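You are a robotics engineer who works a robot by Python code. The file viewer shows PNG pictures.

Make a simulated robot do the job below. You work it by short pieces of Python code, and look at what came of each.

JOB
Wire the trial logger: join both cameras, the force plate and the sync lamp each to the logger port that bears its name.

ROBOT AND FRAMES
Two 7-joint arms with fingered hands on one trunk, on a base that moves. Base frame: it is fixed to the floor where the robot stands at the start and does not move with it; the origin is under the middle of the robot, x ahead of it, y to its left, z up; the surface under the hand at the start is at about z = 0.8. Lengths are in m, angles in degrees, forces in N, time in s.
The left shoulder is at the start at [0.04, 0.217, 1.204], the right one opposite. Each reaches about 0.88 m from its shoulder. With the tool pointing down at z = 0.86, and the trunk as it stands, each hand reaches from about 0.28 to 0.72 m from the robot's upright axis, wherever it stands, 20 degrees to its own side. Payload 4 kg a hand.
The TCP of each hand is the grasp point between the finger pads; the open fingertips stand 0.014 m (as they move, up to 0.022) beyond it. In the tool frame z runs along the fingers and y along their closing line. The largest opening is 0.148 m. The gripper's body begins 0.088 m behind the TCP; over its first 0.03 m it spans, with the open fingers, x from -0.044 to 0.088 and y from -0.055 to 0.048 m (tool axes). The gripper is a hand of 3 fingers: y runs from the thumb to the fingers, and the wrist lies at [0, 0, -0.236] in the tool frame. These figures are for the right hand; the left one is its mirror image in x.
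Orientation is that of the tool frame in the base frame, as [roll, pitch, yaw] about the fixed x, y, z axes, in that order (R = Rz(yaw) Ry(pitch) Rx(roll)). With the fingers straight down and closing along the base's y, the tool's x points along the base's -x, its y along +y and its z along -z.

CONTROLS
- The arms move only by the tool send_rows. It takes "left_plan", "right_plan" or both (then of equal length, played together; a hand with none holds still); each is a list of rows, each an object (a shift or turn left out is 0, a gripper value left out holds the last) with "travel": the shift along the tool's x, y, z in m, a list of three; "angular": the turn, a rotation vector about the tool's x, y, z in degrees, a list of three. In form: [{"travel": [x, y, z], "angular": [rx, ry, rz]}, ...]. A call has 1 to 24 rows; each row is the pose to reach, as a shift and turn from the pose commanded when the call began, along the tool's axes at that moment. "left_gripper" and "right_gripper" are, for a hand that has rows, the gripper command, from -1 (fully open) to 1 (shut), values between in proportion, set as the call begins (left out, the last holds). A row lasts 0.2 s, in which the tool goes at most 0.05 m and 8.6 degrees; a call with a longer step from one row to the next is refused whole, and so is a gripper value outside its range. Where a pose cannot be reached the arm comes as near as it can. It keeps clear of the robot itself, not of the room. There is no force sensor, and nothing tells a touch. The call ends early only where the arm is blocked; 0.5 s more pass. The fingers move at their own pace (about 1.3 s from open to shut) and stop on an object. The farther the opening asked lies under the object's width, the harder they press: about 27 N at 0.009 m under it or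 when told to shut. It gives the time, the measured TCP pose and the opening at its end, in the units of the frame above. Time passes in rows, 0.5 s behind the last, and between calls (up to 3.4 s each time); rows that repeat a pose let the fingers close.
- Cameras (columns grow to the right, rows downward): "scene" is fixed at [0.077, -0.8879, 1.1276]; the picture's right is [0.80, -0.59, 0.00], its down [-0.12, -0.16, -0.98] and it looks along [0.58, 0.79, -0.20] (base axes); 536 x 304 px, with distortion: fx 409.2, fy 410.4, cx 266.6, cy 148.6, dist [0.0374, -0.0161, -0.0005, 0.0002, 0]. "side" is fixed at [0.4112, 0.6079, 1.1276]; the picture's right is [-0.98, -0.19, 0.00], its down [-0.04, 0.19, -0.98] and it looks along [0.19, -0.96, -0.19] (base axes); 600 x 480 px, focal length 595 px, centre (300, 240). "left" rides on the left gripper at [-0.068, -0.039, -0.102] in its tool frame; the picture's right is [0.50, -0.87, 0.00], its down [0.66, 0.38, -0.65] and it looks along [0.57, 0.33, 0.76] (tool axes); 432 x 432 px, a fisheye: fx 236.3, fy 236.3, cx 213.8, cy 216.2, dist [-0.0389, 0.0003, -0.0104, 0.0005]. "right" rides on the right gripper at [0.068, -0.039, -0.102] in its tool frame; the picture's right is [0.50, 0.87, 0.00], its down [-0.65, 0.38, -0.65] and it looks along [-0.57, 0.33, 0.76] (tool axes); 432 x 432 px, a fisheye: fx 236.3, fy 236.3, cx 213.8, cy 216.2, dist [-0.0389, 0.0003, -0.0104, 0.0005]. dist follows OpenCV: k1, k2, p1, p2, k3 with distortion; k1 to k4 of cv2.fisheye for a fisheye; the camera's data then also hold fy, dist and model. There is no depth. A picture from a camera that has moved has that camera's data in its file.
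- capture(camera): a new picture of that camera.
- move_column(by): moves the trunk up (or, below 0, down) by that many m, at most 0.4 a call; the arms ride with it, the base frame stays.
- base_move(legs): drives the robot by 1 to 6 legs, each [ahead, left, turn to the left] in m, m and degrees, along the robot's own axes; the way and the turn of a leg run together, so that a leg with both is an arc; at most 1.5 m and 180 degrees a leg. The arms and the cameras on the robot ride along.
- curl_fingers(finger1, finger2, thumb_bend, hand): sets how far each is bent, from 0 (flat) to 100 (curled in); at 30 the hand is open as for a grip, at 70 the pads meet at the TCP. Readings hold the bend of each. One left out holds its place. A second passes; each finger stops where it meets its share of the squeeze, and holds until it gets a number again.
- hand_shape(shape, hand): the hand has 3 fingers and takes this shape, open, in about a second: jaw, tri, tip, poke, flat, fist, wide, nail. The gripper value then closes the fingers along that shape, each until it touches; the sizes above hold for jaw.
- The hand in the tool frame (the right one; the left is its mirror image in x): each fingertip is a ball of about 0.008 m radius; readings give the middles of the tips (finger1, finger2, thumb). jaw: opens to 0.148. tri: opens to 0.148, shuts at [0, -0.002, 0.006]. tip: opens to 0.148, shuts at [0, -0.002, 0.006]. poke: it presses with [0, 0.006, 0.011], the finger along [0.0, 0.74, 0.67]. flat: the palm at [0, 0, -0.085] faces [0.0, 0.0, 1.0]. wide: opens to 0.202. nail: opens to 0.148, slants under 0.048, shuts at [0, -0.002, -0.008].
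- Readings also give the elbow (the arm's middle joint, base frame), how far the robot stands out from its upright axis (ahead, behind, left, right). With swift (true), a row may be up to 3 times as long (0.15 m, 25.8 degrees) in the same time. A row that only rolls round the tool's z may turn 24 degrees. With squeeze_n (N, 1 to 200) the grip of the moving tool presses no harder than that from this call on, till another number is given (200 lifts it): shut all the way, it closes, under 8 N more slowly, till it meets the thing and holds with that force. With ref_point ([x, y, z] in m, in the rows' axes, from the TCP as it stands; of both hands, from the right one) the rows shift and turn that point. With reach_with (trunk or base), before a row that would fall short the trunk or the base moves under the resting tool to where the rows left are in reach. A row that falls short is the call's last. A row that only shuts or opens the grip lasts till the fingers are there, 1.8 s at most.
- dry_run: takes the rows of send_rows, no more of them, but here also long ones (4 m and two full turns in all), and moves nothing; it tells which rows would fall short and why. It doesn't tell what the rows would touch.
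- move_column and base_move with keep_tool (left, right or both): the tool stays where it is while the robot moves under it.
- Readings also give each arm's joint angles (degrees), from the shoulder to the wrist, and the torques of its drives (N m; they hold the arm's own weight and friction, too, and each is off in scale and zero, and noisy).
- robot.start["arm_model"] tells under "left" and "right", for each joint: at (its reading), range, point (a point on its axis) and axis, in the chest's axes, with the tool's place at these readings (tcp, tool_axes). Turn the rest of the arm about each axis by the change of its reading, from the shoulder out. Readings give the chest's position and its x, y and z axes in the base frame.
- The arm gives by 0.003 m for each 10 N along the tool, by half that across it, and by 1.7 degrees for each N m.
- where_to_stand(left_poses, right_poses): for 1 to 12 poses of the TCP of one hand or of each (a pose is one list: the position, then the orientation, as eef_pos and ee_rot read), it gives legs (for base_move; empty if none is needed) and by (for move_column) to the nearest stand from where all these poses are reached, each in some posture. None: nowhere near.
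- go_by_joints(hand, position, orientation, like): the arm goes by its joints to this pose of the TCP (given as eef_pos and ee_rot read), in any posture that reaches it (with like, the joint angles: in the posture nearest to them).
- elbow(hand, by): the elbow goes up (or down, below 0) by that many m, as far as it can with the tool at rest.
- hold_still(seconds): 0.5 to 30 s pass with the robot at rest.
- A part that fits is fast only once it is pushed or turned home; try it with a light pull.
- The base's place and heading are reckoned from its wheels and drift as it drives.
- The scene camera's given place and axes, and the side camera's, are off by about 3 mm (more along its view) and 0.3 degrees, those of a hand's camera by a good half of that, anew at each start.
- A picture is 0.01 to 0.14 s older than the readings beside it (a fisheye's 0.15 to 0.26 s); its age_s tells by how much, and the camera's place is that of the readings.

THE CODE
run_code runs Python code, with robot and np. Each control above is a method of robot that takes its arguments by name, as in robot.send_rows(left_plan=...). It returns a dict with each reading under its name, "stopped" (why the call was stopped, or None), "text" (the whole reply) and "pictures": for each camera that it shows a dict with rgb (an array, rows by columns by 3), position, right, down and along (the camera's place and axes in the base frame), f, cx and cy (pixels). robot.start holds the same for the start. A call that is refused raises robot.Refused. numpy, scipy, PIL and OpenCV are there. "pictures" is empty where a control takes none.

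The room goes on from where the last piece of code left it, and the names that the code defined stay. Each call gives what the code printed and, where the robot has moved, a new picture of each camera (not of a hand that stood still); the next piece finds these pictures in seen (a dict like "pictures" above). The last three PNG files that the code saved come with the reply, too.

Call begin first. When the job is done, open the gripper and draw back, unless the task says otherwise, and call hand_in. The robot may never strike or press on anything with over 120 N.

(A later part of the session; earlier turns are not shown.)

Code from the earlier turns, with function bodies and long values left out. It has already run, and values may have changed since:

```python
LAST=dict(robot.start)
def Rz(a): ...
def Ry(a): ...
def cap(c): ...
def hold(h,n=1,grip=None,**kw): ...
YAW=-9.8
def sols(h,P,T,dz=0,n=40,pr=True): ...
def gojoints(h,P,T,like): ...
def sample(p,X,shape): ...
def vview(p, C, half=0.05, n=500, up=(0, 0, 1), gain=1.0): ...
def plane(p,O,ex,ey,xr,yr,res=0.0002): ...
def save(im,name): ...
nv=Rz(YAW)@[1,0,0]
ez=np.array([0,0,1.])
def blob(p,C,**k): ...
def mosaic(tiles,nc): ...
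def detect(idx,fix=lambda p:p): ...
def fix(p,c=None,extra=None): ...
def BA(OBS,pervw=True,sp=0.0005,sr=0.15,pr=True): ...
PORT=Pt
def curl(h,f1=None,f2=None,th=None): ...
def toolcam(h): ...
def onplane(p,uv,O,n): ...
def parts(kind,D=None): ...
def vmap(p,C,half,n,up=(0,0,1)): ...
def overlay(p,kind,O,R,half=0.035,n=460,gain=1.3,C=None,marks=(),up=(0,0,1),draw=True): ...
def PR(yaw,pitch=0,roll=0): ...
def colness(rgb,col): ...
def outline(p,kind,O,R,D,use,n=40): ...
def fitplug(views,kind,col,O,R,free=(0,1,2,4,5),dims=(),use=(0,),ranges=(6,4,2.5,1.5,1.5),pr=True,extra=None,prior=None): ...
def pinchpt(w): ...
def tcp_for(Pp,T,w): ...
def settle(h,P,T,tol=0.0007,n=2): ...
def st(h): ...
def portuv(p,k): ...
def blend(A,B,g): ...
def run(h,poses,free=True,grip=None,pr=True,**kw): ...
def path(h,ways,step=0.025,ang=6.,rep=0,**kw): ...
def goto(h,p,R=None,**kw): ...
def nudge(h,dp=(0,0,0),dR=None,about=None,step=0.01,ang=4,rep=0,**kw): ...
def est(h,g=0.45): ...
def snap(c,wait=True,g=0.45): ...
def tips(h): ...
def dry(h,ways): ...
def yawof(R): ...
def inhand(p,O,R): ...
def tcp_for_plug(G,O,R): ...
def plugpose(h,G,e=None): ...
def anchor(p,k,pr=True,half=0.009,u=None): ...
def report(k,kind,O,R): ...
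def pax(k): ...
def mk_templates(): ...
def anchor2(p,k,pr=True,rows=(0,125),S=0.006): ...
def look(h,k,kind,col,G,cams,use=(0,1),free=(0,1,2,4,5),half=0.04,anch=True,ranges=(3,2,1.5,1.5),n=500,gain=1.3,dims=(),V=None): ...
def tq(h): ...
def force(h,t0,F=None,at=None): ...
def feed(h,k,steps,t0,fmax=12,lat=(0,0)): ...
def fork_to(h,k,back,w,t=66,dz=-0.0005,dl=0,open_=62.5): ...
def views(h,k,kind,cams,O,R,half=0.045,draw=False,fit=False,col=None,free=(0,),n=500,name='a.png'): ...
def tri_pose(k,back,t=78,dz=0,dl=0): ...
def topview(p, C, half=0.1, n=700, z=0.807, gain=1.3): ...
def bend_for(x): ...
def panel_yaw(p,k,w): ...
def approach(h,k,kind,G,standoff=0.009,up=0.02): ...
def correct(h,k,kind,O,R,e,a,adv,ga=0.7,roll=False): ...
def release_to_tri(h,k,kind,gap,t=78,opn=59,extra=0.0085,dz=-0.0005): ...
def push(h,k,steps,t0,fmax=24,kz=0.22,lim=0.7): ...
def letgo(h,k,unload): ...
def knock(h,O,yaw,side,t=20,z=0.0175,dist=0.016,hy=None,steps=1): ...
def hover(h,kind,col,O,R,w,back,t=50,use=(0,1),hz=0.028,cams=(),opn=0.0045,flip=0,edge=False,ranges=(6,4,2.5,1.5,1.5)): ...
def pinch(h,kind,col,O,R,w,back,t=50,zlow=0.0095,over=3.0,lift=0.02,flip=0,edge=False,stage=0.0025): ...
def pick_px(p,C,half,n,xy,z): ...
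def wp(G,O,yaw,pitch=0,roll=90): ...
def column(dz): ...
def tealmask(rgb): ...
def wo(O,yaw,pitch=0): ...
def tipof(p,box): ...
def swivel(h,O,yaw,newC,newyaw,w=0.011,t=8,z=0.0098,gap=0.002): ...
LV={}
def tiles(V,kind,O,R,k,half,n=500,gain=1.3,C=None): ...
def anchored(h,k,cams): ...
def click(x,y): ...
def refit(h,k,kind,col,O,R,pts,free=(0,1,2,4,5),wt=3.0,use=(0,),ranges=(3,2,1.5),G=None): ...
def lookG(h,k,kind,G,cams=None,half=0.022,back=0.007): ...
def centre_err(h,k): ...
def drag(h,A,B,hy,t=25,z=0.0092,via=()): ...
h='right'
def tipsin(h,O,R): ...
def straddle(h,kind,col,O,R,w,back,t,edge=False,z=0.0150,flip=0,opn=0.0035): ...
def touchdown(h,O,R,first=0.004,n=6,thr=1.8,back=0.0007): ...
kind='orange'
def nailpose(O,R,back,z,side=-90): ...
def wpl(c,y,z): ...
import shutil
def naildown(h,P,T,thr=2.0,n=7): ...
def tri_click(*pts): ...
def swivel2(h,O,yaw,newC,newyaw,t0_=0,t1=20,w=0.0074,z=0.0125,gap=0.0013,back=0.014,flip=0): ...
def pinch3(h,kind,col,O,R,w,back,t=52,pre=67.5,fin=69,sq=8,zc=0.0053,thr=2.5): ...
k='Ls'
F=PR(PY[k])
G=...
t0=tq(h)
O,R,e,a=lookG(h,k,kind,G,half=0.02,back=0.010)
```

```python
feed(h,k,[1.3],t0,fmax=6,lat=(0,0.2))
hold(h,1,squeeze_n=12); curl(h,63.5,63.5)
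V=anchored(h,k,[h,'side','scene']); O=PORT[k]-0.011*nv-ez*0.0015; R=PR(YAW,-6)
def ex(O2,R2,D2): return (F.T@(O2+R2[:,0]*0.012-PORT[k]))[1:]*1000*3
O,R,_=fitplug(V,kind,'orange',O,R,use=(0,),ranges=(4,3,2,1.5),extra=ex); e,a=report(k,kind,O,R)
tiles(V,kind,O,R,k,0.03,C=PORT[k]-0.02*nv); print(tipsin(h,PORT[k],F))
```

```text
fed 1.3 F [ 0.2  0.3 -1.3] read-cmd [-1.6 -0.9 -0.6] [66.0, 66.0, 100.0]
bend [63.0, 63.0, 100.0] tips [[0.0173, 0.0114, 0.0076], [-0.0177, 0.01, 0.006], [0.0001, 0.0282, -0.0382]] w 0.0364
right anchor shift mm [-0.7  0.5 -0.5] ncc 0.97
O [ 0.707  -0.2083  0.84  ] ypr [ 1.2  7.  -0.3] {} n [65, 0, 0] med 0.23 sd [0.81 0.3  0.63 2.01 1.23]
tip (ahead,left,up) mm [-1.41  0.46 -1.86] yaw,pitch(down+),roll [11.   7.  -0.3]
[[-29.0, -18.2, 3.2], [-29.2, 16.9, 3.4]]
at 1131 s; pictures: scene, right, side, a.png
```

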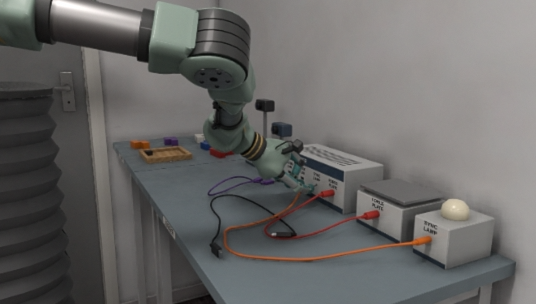

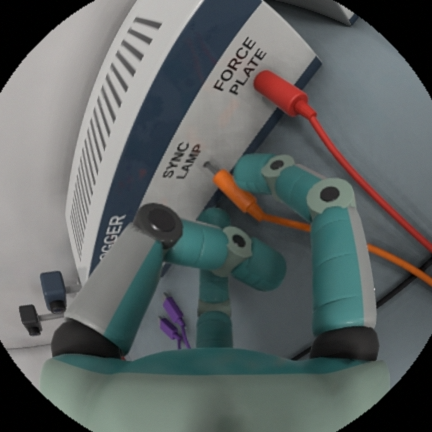

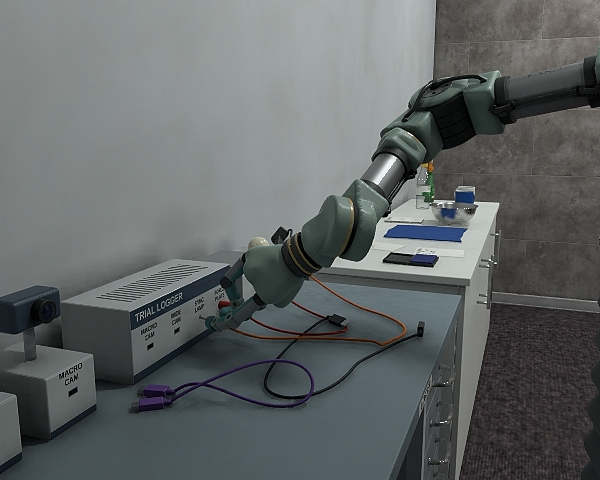

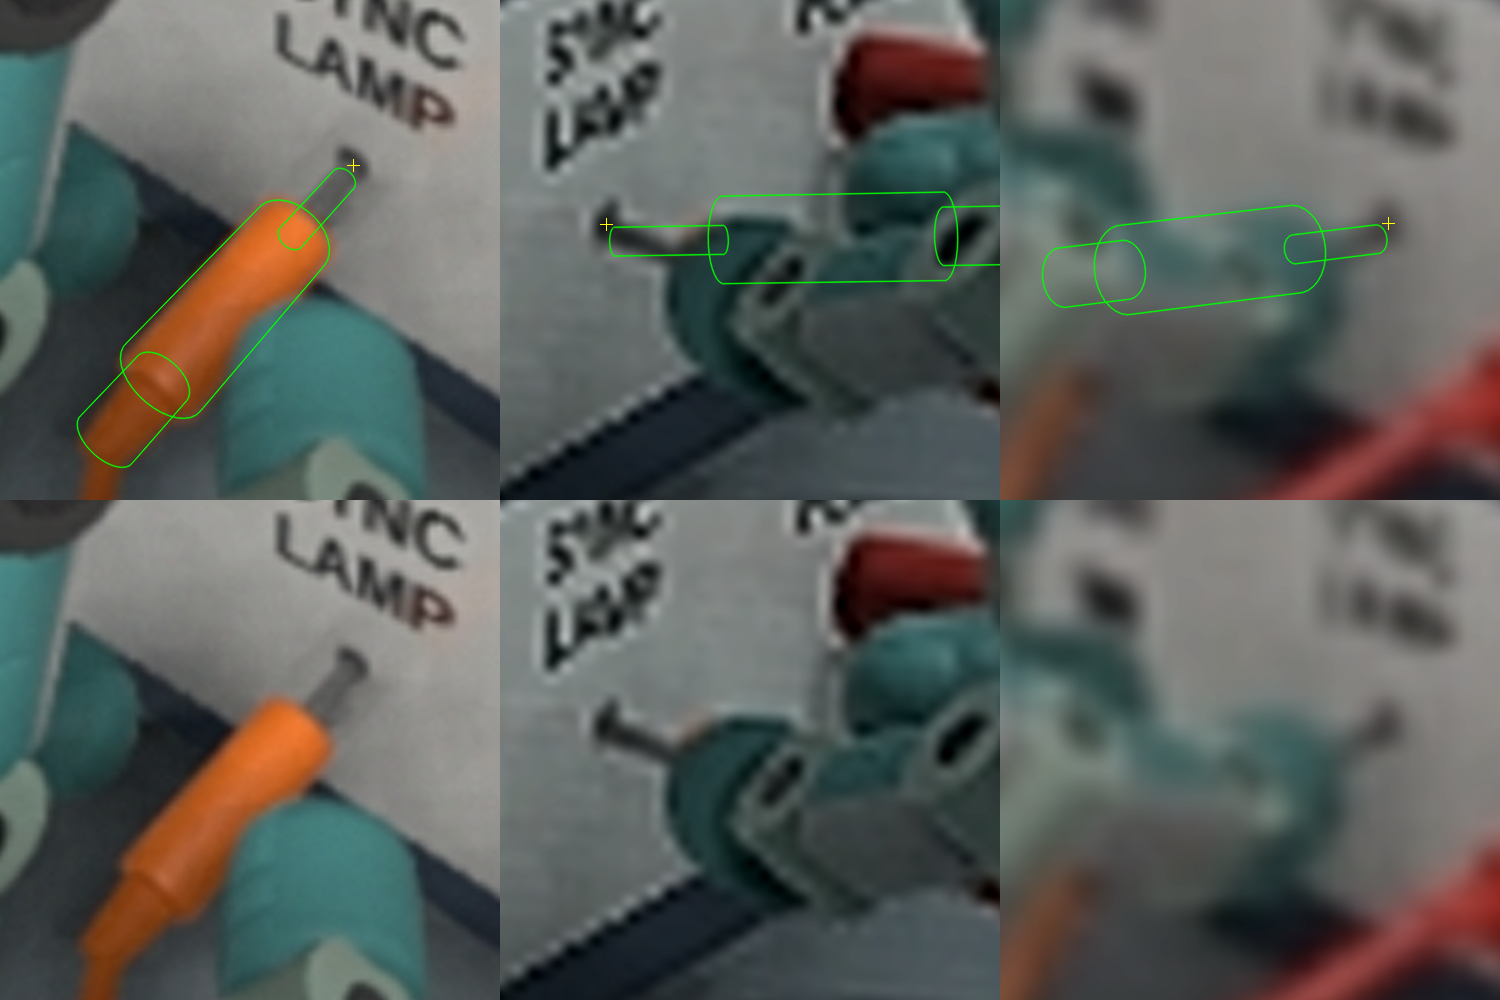

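```python
O=PORT[k]-0.0115*nv-ez*0.003; R=PR(YAW+2,-13)
_,O,R,e,a=refit(h,k,kind,'orange',O,R,[((352,166),(11.8,0,0)),((607,225),(11.8,0,0)),((1387,223),(11.8,0,0)),((1088,372),(-37,0,0)),((102,446),(-37,0,0)),((668,250),(4,0,0))],wt=2)
print('pinch target',np.round(F.T@(O-0.020*R[:,0]-PORT[k])*1000,1))
```

```text
O [ 0.7106 -0.2071  0.8379] ypr [-7.  -9.6 -0.2] {} n [67, 0, 0] med 0.29 sd [0.29 0.25 0.44 1.28 0.8 ]
pt res [ 0.1  0.  -0.   0.1 -0.   0.1 -1.5 -0.7  0.1  1.1 -0.4 -0.4]
tip (ahead,left,up) mm [2.04 0.22 0.14] yaw,pitch(down+),roll [ 2.8 -9.6 -0.2]
pinch target [-31.4  -1.4  -5.5]
at 1131 s; pictures: a.png
```

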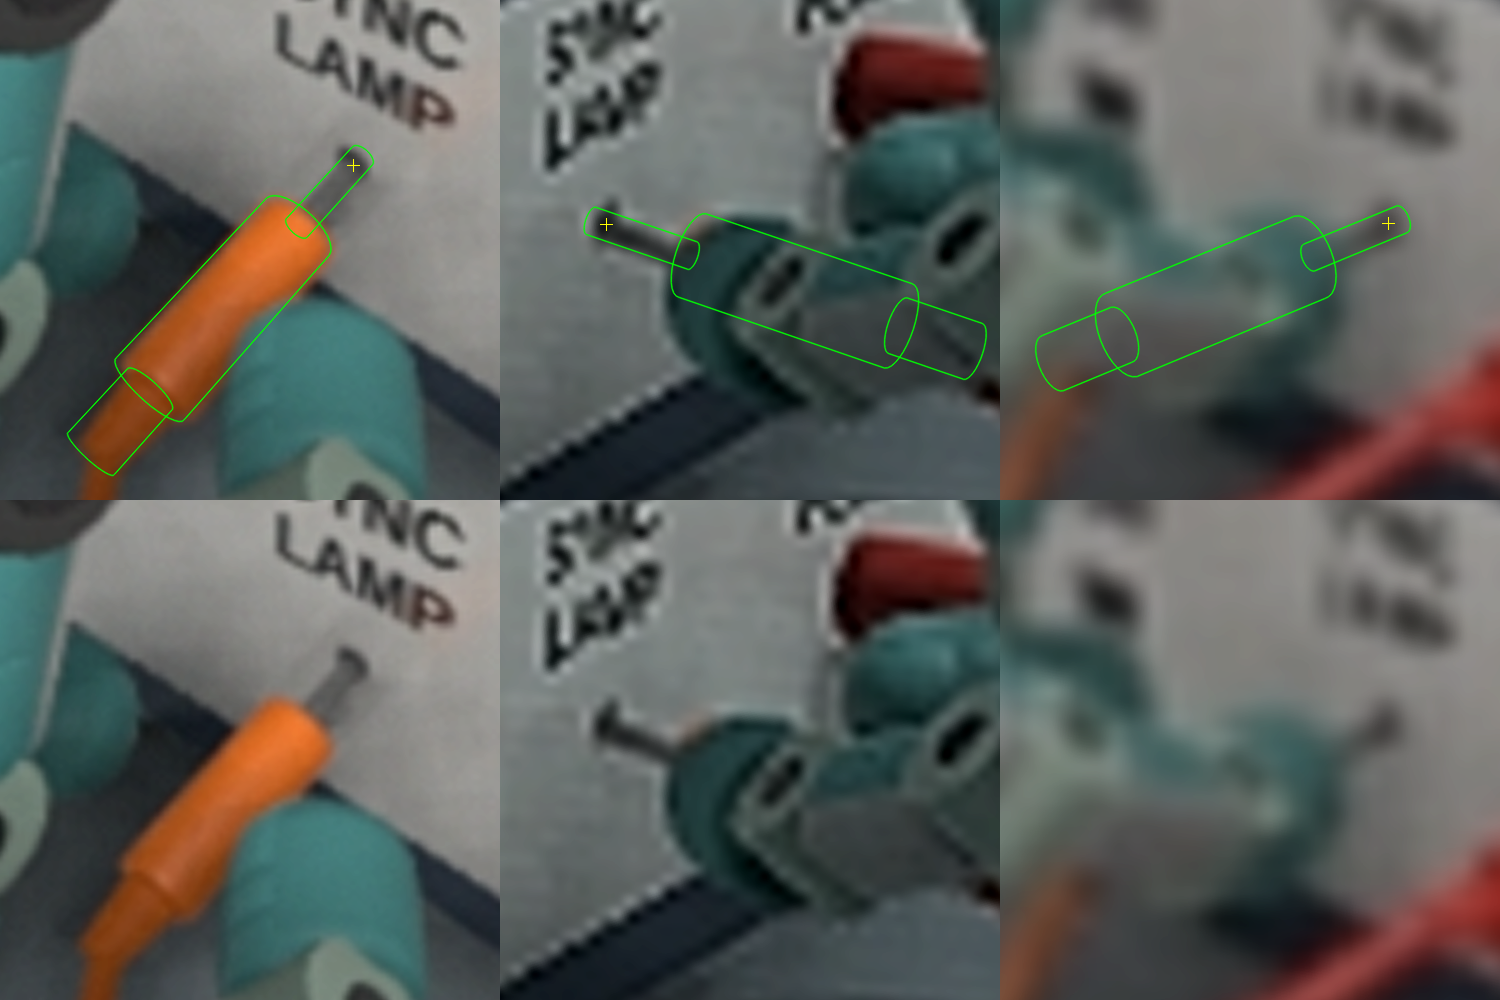

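```python
Pt,Tt=LV['V'][0]['tcp']; c=Pt+Tt@np.array([0,0.0078,0.0068])
tgt=O-0.0205*R[:,0]-ez*0.0013
d=tgt-c; print('move',np.round(F.T@d*1000,1))
nudge(h,d,free=False,step=0.004); t0=tq(h)
V1=anchored(h,k,[h]); Pt,Tt=V1[0]['tcp']; c=Pt+Tt@np.array([0,0.0078,0.0068]); print('pinch pt',np.round(F.T@(c-PORT[k])*1000,1))
if np.linalg.norm((F.T@(tgt-c))[1:])>0.0012: nudge(h,(tgt-c)*0.8,free=False)
curl(h,69,69); print(np.round(force(h,t0,F),1))
V=anchored(h,k,[h,'side','scene']); tiles(V,kind,O,R,k,0.03,C=PORT[k]-0.02*nv); print(tipsin(h,PORT[k],F),LAST[h+'_bend'])
```

```text
move [ -4.   -1.2 -11.3]
right cmd [ 0.6905 -0.2047  0.8443] read-cmd [-2.  -0.5  1.8] [-0.1  0.1 -0. ]
right anchor shift mm [0.4 0.7 1. ] ncc 0.96
pinch pt [-31.1  -1.   -4.5]
right cmd [ 0.6898 -0.2049  0.8424] read-cmd [-0.9 -1.7  1.8] [-0.1  0.1 -0. ]
bend [67.0, 67.0, 100.0] tips [[0.0105, 0.0066, 0.0081], [-0.0121, 0.0056, 0.0081], [0.0007, 0.0275, -0.0403]] w 0.0384
[-1.3  0.7 -1.3]
right anchor shift mm [-0.8  1.3 -0.3] ncc 0.97
[[-31.3, -12.7, -6.2], [-29.9, 9.0, -5.2]] [67.0, 67.0, 100.0]
at 1136 s; pictures: scene, right, side, a.png
```

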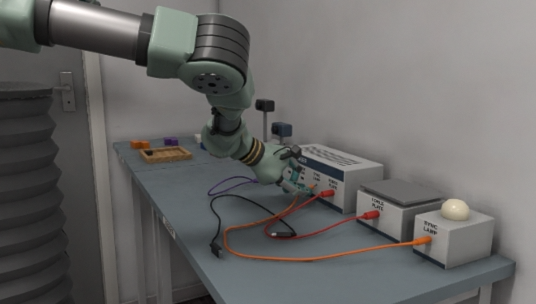

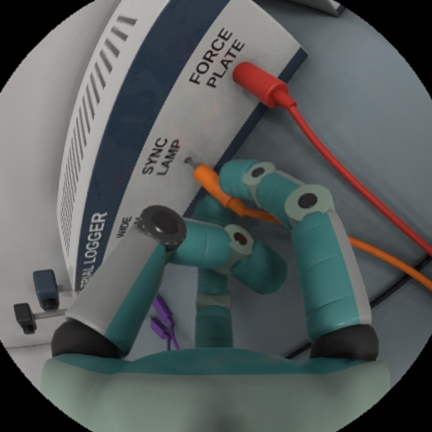

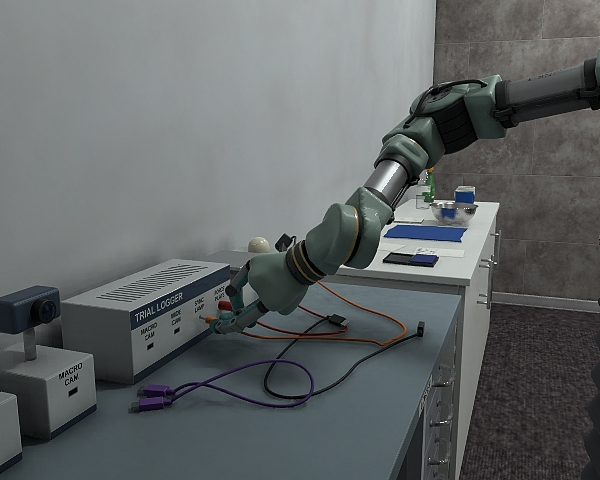

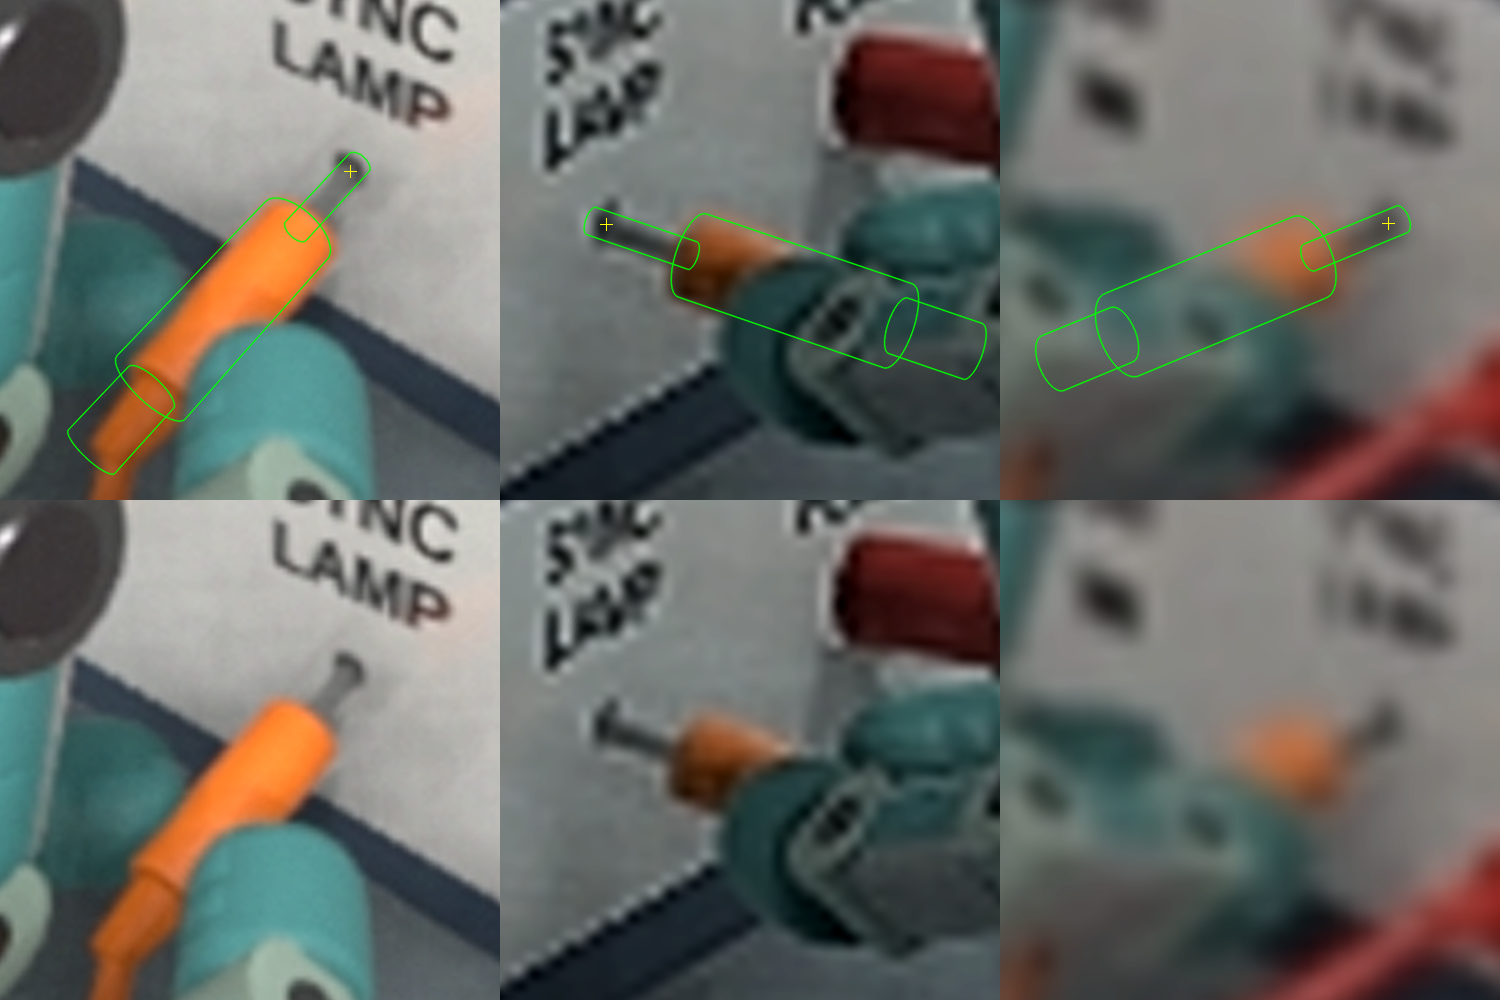

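```python
nudge(h,nv*0.0005+ez*0.001,F@Rz(-3)@Ry(9)@F.T,about=PORT[k]+0.001*nv,free=False,ang=1.5,step=0.001); t0=tq(h)
hold(h,1,squeeze_n=22); curl(h,70,70); print(np.round(force(h,t0,F),1),tipsin(h,PORT[k],F))
V=anchored(h,k,[h,'side','scene']); O=PORT[k]-0.011*nv; R=PR(YAW); tiles(V,kind,O,R,k,0.03,C=PORT[k]-0.02*nv); shutil.copy('a.png','b.png')
for i in range(3):
    feed(h,k,[1.3],t0,fmax=12,lat=(0,0.25)); print(tipsin(h,PORT[k],F))
V=anchored(h,k,[h,'side','scene']); O=PORT[k]-0.008*nv; tiles(V,kind,O,R,k,0.03,C=PORT[k]-0.02*nv); print(tipsin(h,PORT[k],F),LAST[h+'_bend'])
```

```text
right cmd [ 0.6913 -0.2035  0.8487] read-cmd [-2.3 -0.3 -0.2] [ 0.1 -0.1 -0.1]
bend [67.0, 67.0, 100.0] tips [[0.0103, 0.0046, 0.0092], [-0.0104, 0.0054, 0.0078], [0.0009, 0.027, -0.0414]] w 0.0414
[-0.4  0.2 -0.6] [[-29.7, -10.7, -1.2], [-30.2, 10.1, -0.8]]
right anchor shift mm [-2.1  1.5 -1.4] ncc 0.97
fed 1.3 F [-3.4 -0.6  0.2] read-cmd [-3.8 -0.7 -0.2] [66.0, 67.0, 100.0]
[[-30.3, -10.8, -2.9], [-29.4, 9.8, -0.6]]
fed 1.3 F [-4.7  0.2  0.4] read-cmd [-4.5 -1.  -0.1] [66.0, 67.0, 100.0]
[[-29.3, -11.0, -2.5], [-28.4, 9.7, -0.3]]
fed 1.3 F [-6.1 -0.5  0.5] read-cmd [-4.1  0.7  1. ] [66.0, 67.0, 100.0]
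[[-28.5, -11.1, -1.0], [-27.6, 8.9, 0.1]]
right anchor shift mm [-1.4  1.8 -0.5] ncc 0.95
[[-28.5, -11.1, -1.0], [-27.6, 8.9, 0.1]] [66.0, 67.0, 100.0]
at 1142 s; pictures: scene, right, side, b.png, a.png
```

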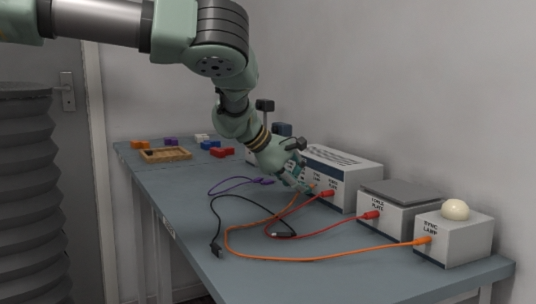

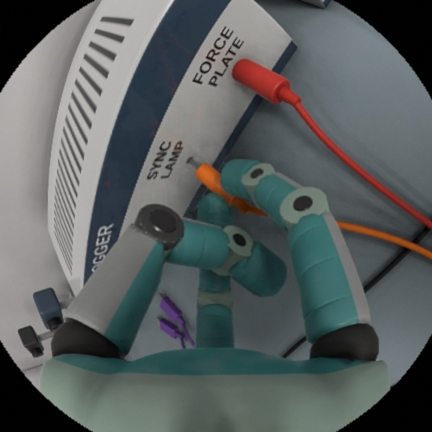

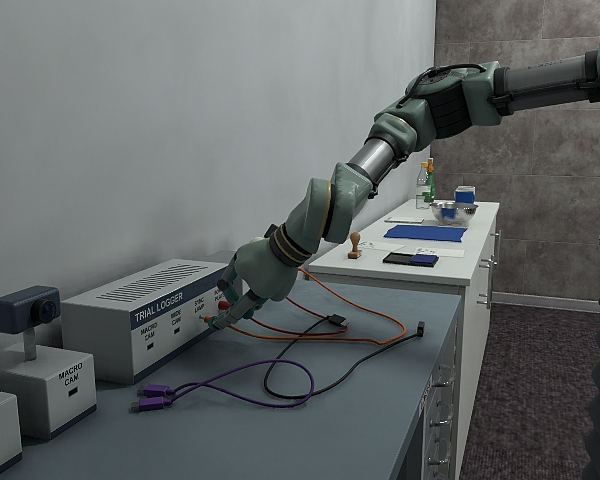

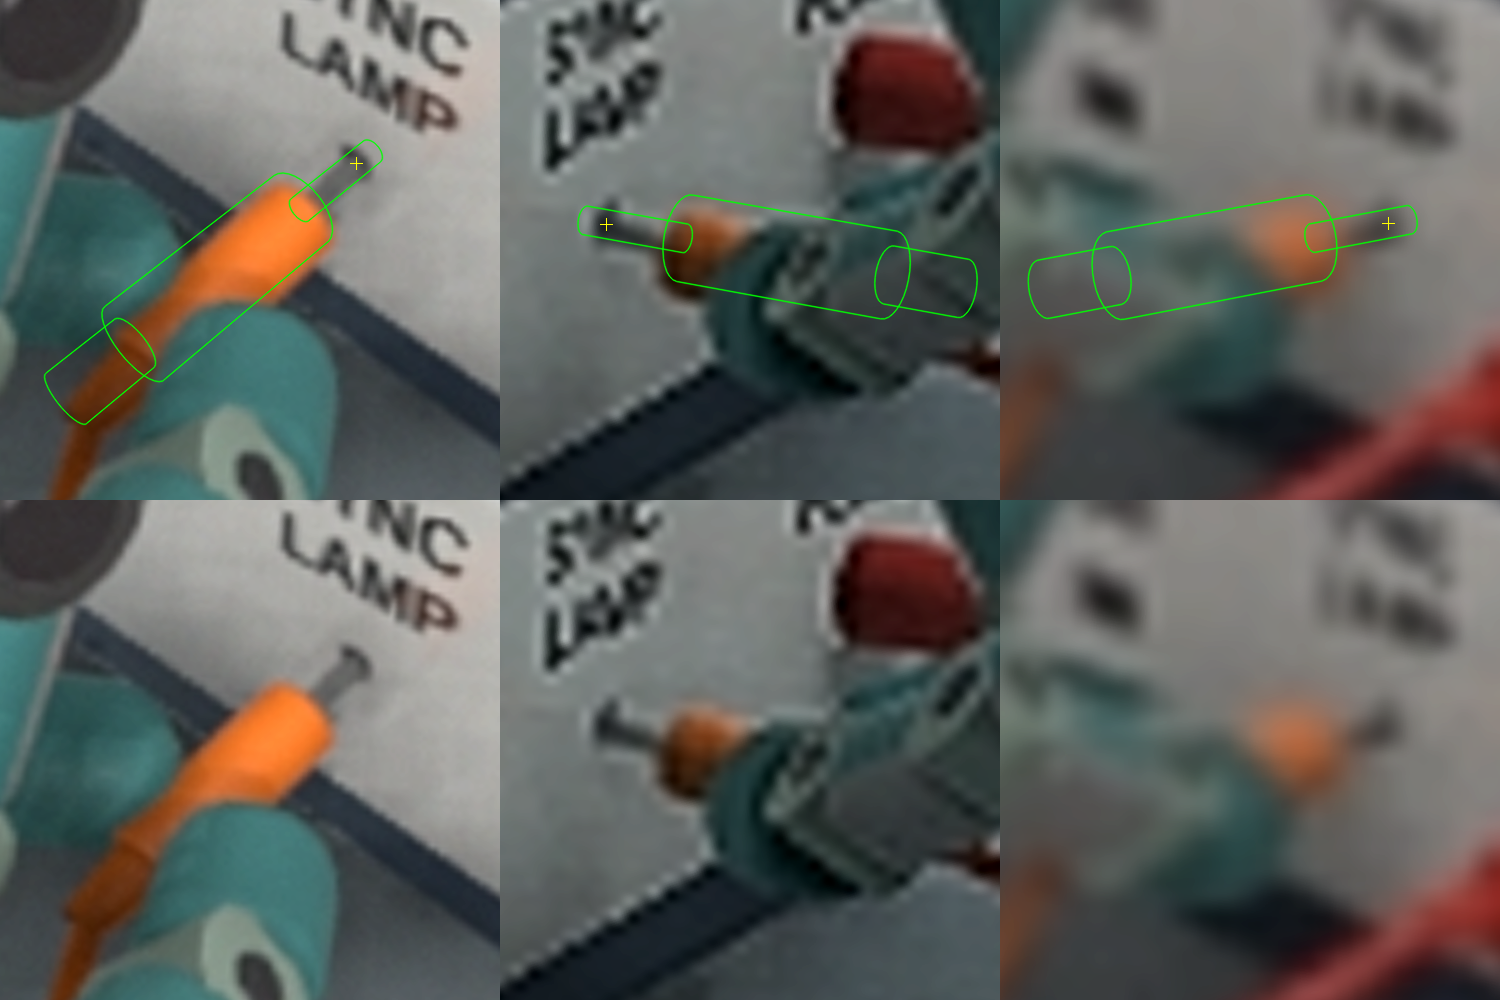

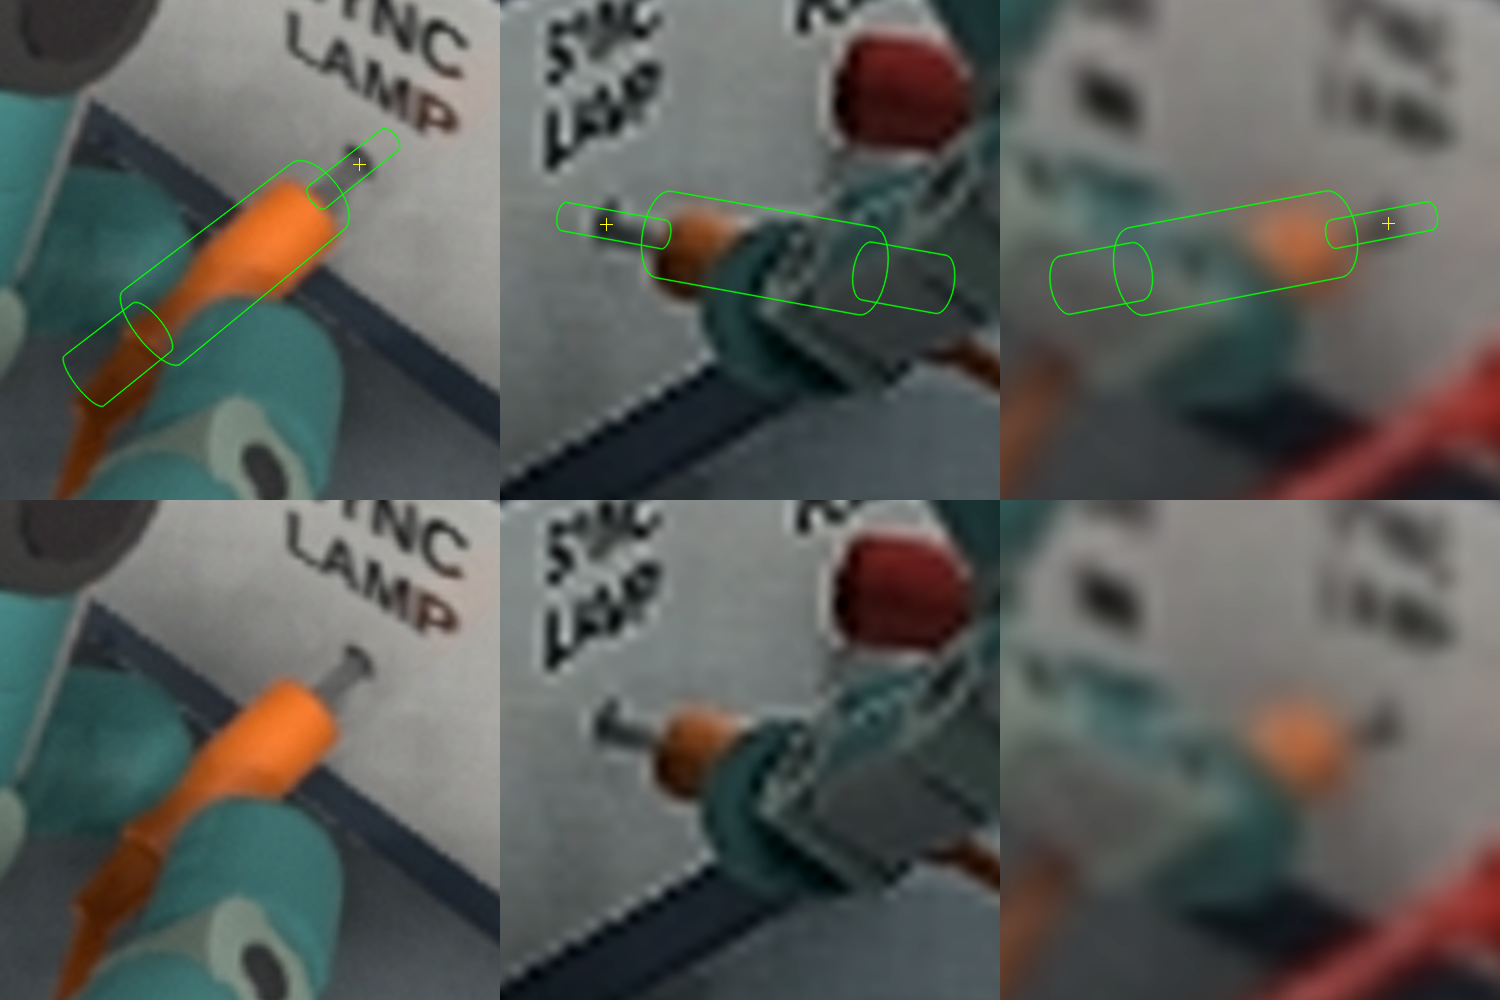

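```python
nudge(h,ez*0.0026,free=False,step=0.001); print(np.round(force(h,t0,F),1),tipsin(h,PORT[k],F))
for i in range(2):
    feed(h,k,[1.3],t0,fmax=12,lat=(0,0.2)); print(tipsin(h,PORT[k],F))
V=anchored(h,k,[h,'side','scene']); O=PORT[k]-0.007*nv; tiles(V,kind,O,R,k,0.03,C=PORT[k]-0.02*nv); print(tipsin(h,PORT[k],F),LAST[h+'_bend'])
```

```text
right cmd [ 0.6951 -0.2041  0.852 ] read-cmd [-3.2  1.3 -0.5] [ 0.1  0.2 -0. ]
[-3.5 -0.2 -0.9] [[-28.2, -11.1, 0.9], [-27.3, 8.9, 2.0]]
fed 1.3 F [-5.7 -0.7  0.4] read-cmd [-4.2  0.9 -0.5] [66.0, 67.0, 100.0]
[[-27.3, -11.0, 1.1], [-26.4, 9.0, 2.2]]
fed 1.3 F [-5.4 -0.2  1.4] read-cmd [-2.8 -0.4  0.8] [66.0, 68.0, 100.0]
[[-24.5, -10.3, 1.0], [-23.5, 7.1, 1.9]]
right anchor shift mm [-0.7  1.  -0.2] ncc 0.97
[[-24.4, -10.1, 0.9], [-23.5, 7.2, 1.8]] [66.0, 68.0, 100.0]
at 1145 s; pictures: scene, right, side, a.png
```

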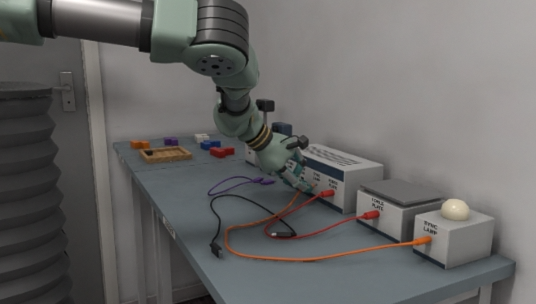

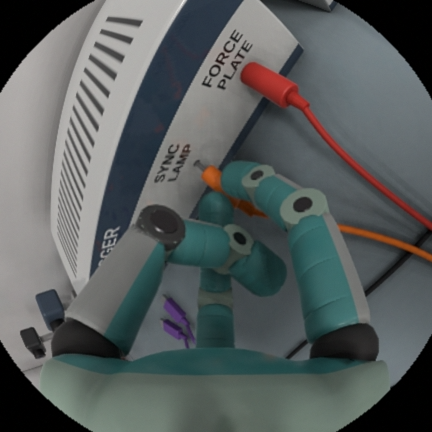

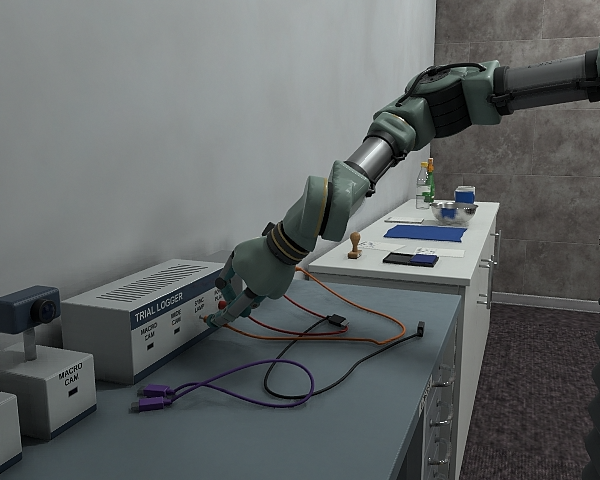

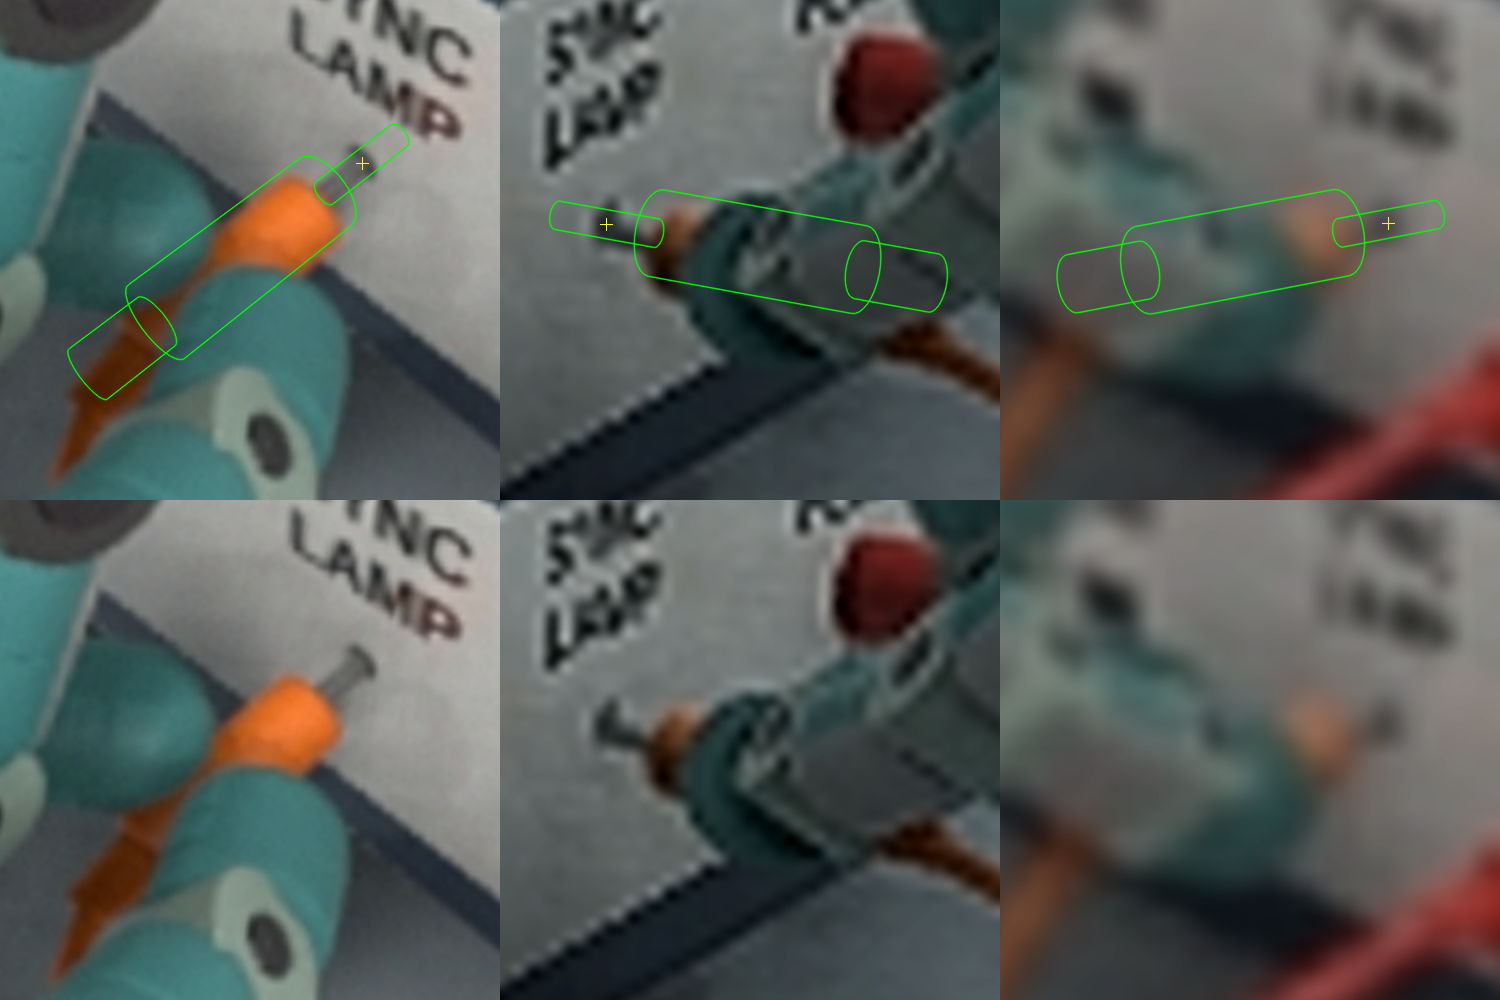

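```python
curl(h,62.5,62.5)
V=anchored(h,k,[h,'side','scene']); O=PORT[k]-0.0095*nv-ez*0.0008; R=PR(YAW,-5); tiles(V,kind,O,R,k,0.045,C=PORT[k]-0.03*nv); print(tipsin(h,PORT[k],F),LAST[h+'_bend'])
```

```text
bend [62.0, 62.0, 100.0] tips [[0.019, 0.0134, 0.0065], [-0.0184, 0.0108, 0.0061], [-0.0006, 0.0284, -0.0382]] w 0.0359
right anchor shift mm [-0.3  0.3 -0.1] ncc 0.97
[[-30.6, -18.9, -1.5], [-27.2, 18.3, 0.6]] [62.0, 62.0, 99.0]
at 1147 s; pictures: scene, right, side, a.png
```

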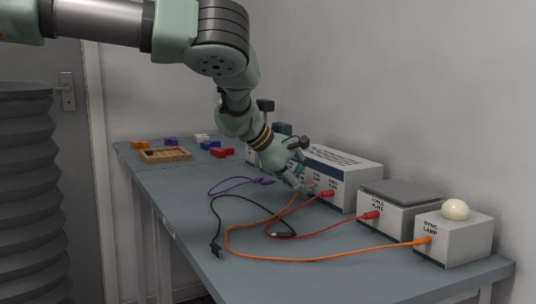

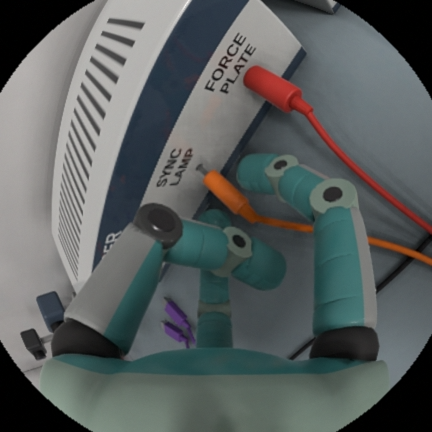

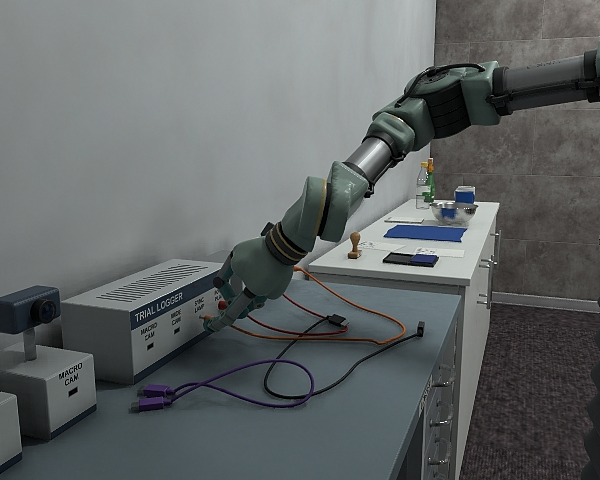

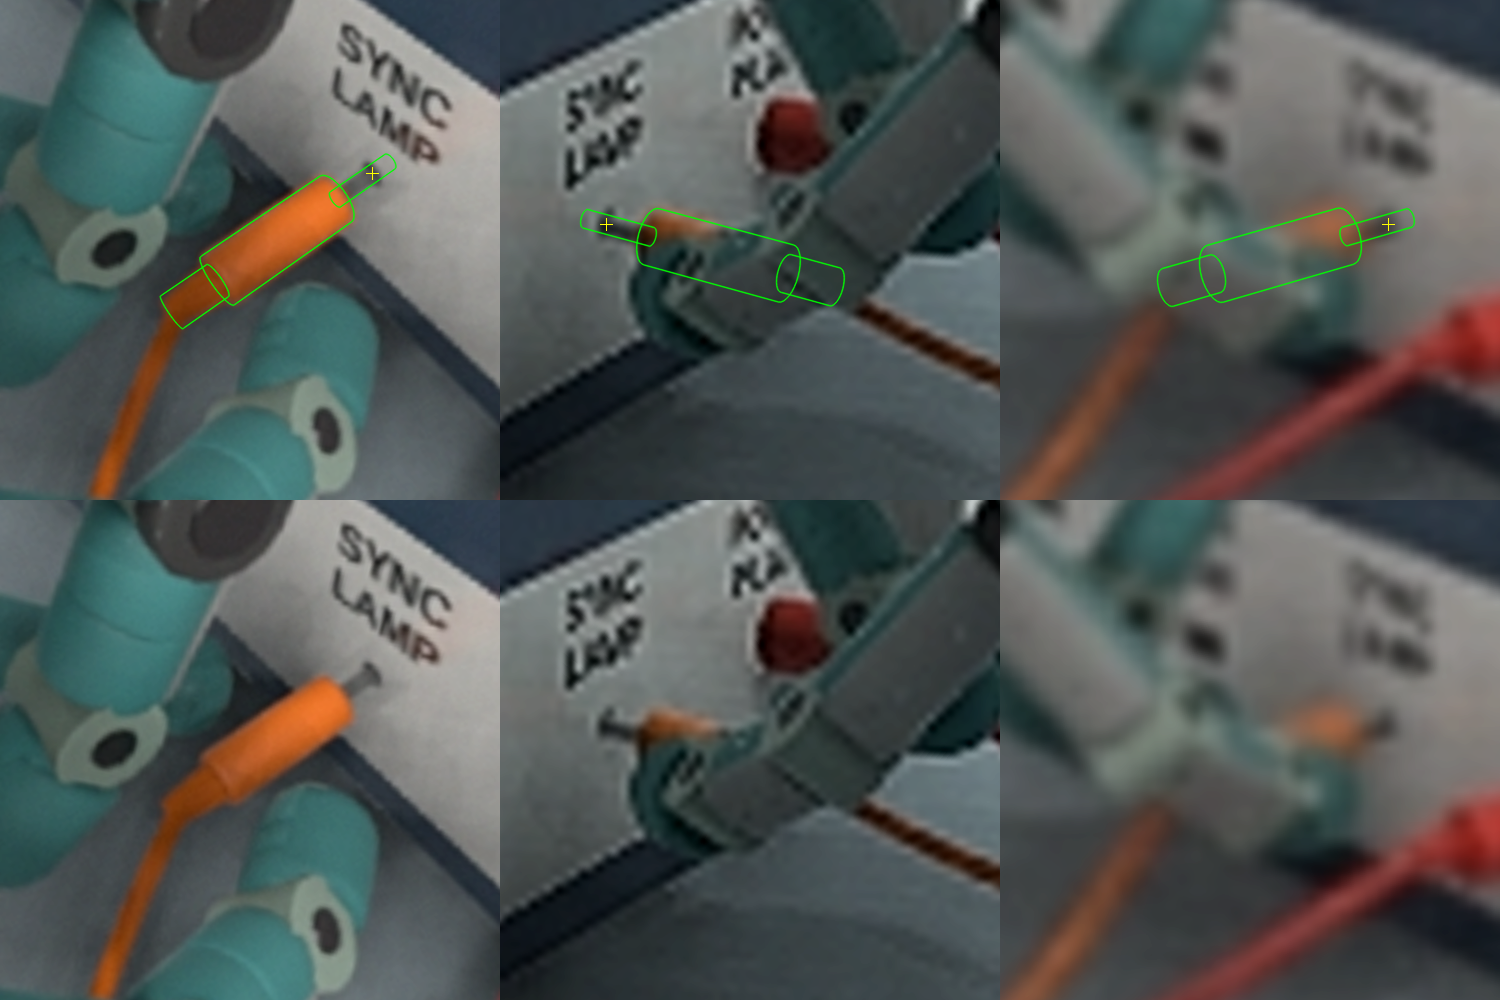

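```python
hold(h,1,squeeze_n=200)
release_to_tri(h,k,'orange',0.0095,extra=0.0045,dz=-0.003,t=76)
V=anchored(h,k,[h,'side','scene'])
tiles(V,kind,O,R,k,0.045,C=PORT[k]-0.035*nv); Pt,Tt=V[0]['tcp']; print('tripod centre',np.round(F.T@(Pt+Tt@np.array([0,0,0.006])-PORT[k])*1000,1),np.round((tips(h)-PORT[k])@F*1000,1))
```

```text
right cmd [ 0.6965 -0.2044  0.8524] read-cmd [-0.4  0.4  0.5] [ 0.1 -0.1  0.1]
bend [59.0, 59.0, 100.0] tips [[0.0239, 0.0135, 0.0054], [-0.024, 0.0139, 0.0076], [-0.0006, 0.0284, -0.0382]] w 0.0371
right cmd [ 0.6923 -0.2036  0.8645] read-cmd [-1.3  0.6  0.7] [ 0.1 -0.1  0.1]
right cmd [ 0.6705 -0.1998  0.8847] read-cmd [-1.   0.2  1.4] [ 0.1 -0.1  0.1]
bend [60.0, 60.0, 59.0] tips [[0.0231, 0.0129, 0.0067], [-0.0236, 0.0129, 0.0056], [0.0003, -0.0191, -0.0007]] w 0.0251
right cmd [ 0.6751 -0.2006  0.8388] read-cmd [ 0.1 -0.5  1.1] [-0.1  0.1 -0.1]
[70.9, 26.5, -120.4, 87.3, 13.4, -89.9, -27.2]
right anchor shift mm [0.4 0.2 1.6] ncc 0.94
tripod centre [-41.6   0.   -0.9] [[-44.7 -18.3 -12.8]
 [-44.5  18.7 -13.5]
 [-36.8  -0.5  18.6]]
at 1156 s; pictures: scene, right, side, a.png
```

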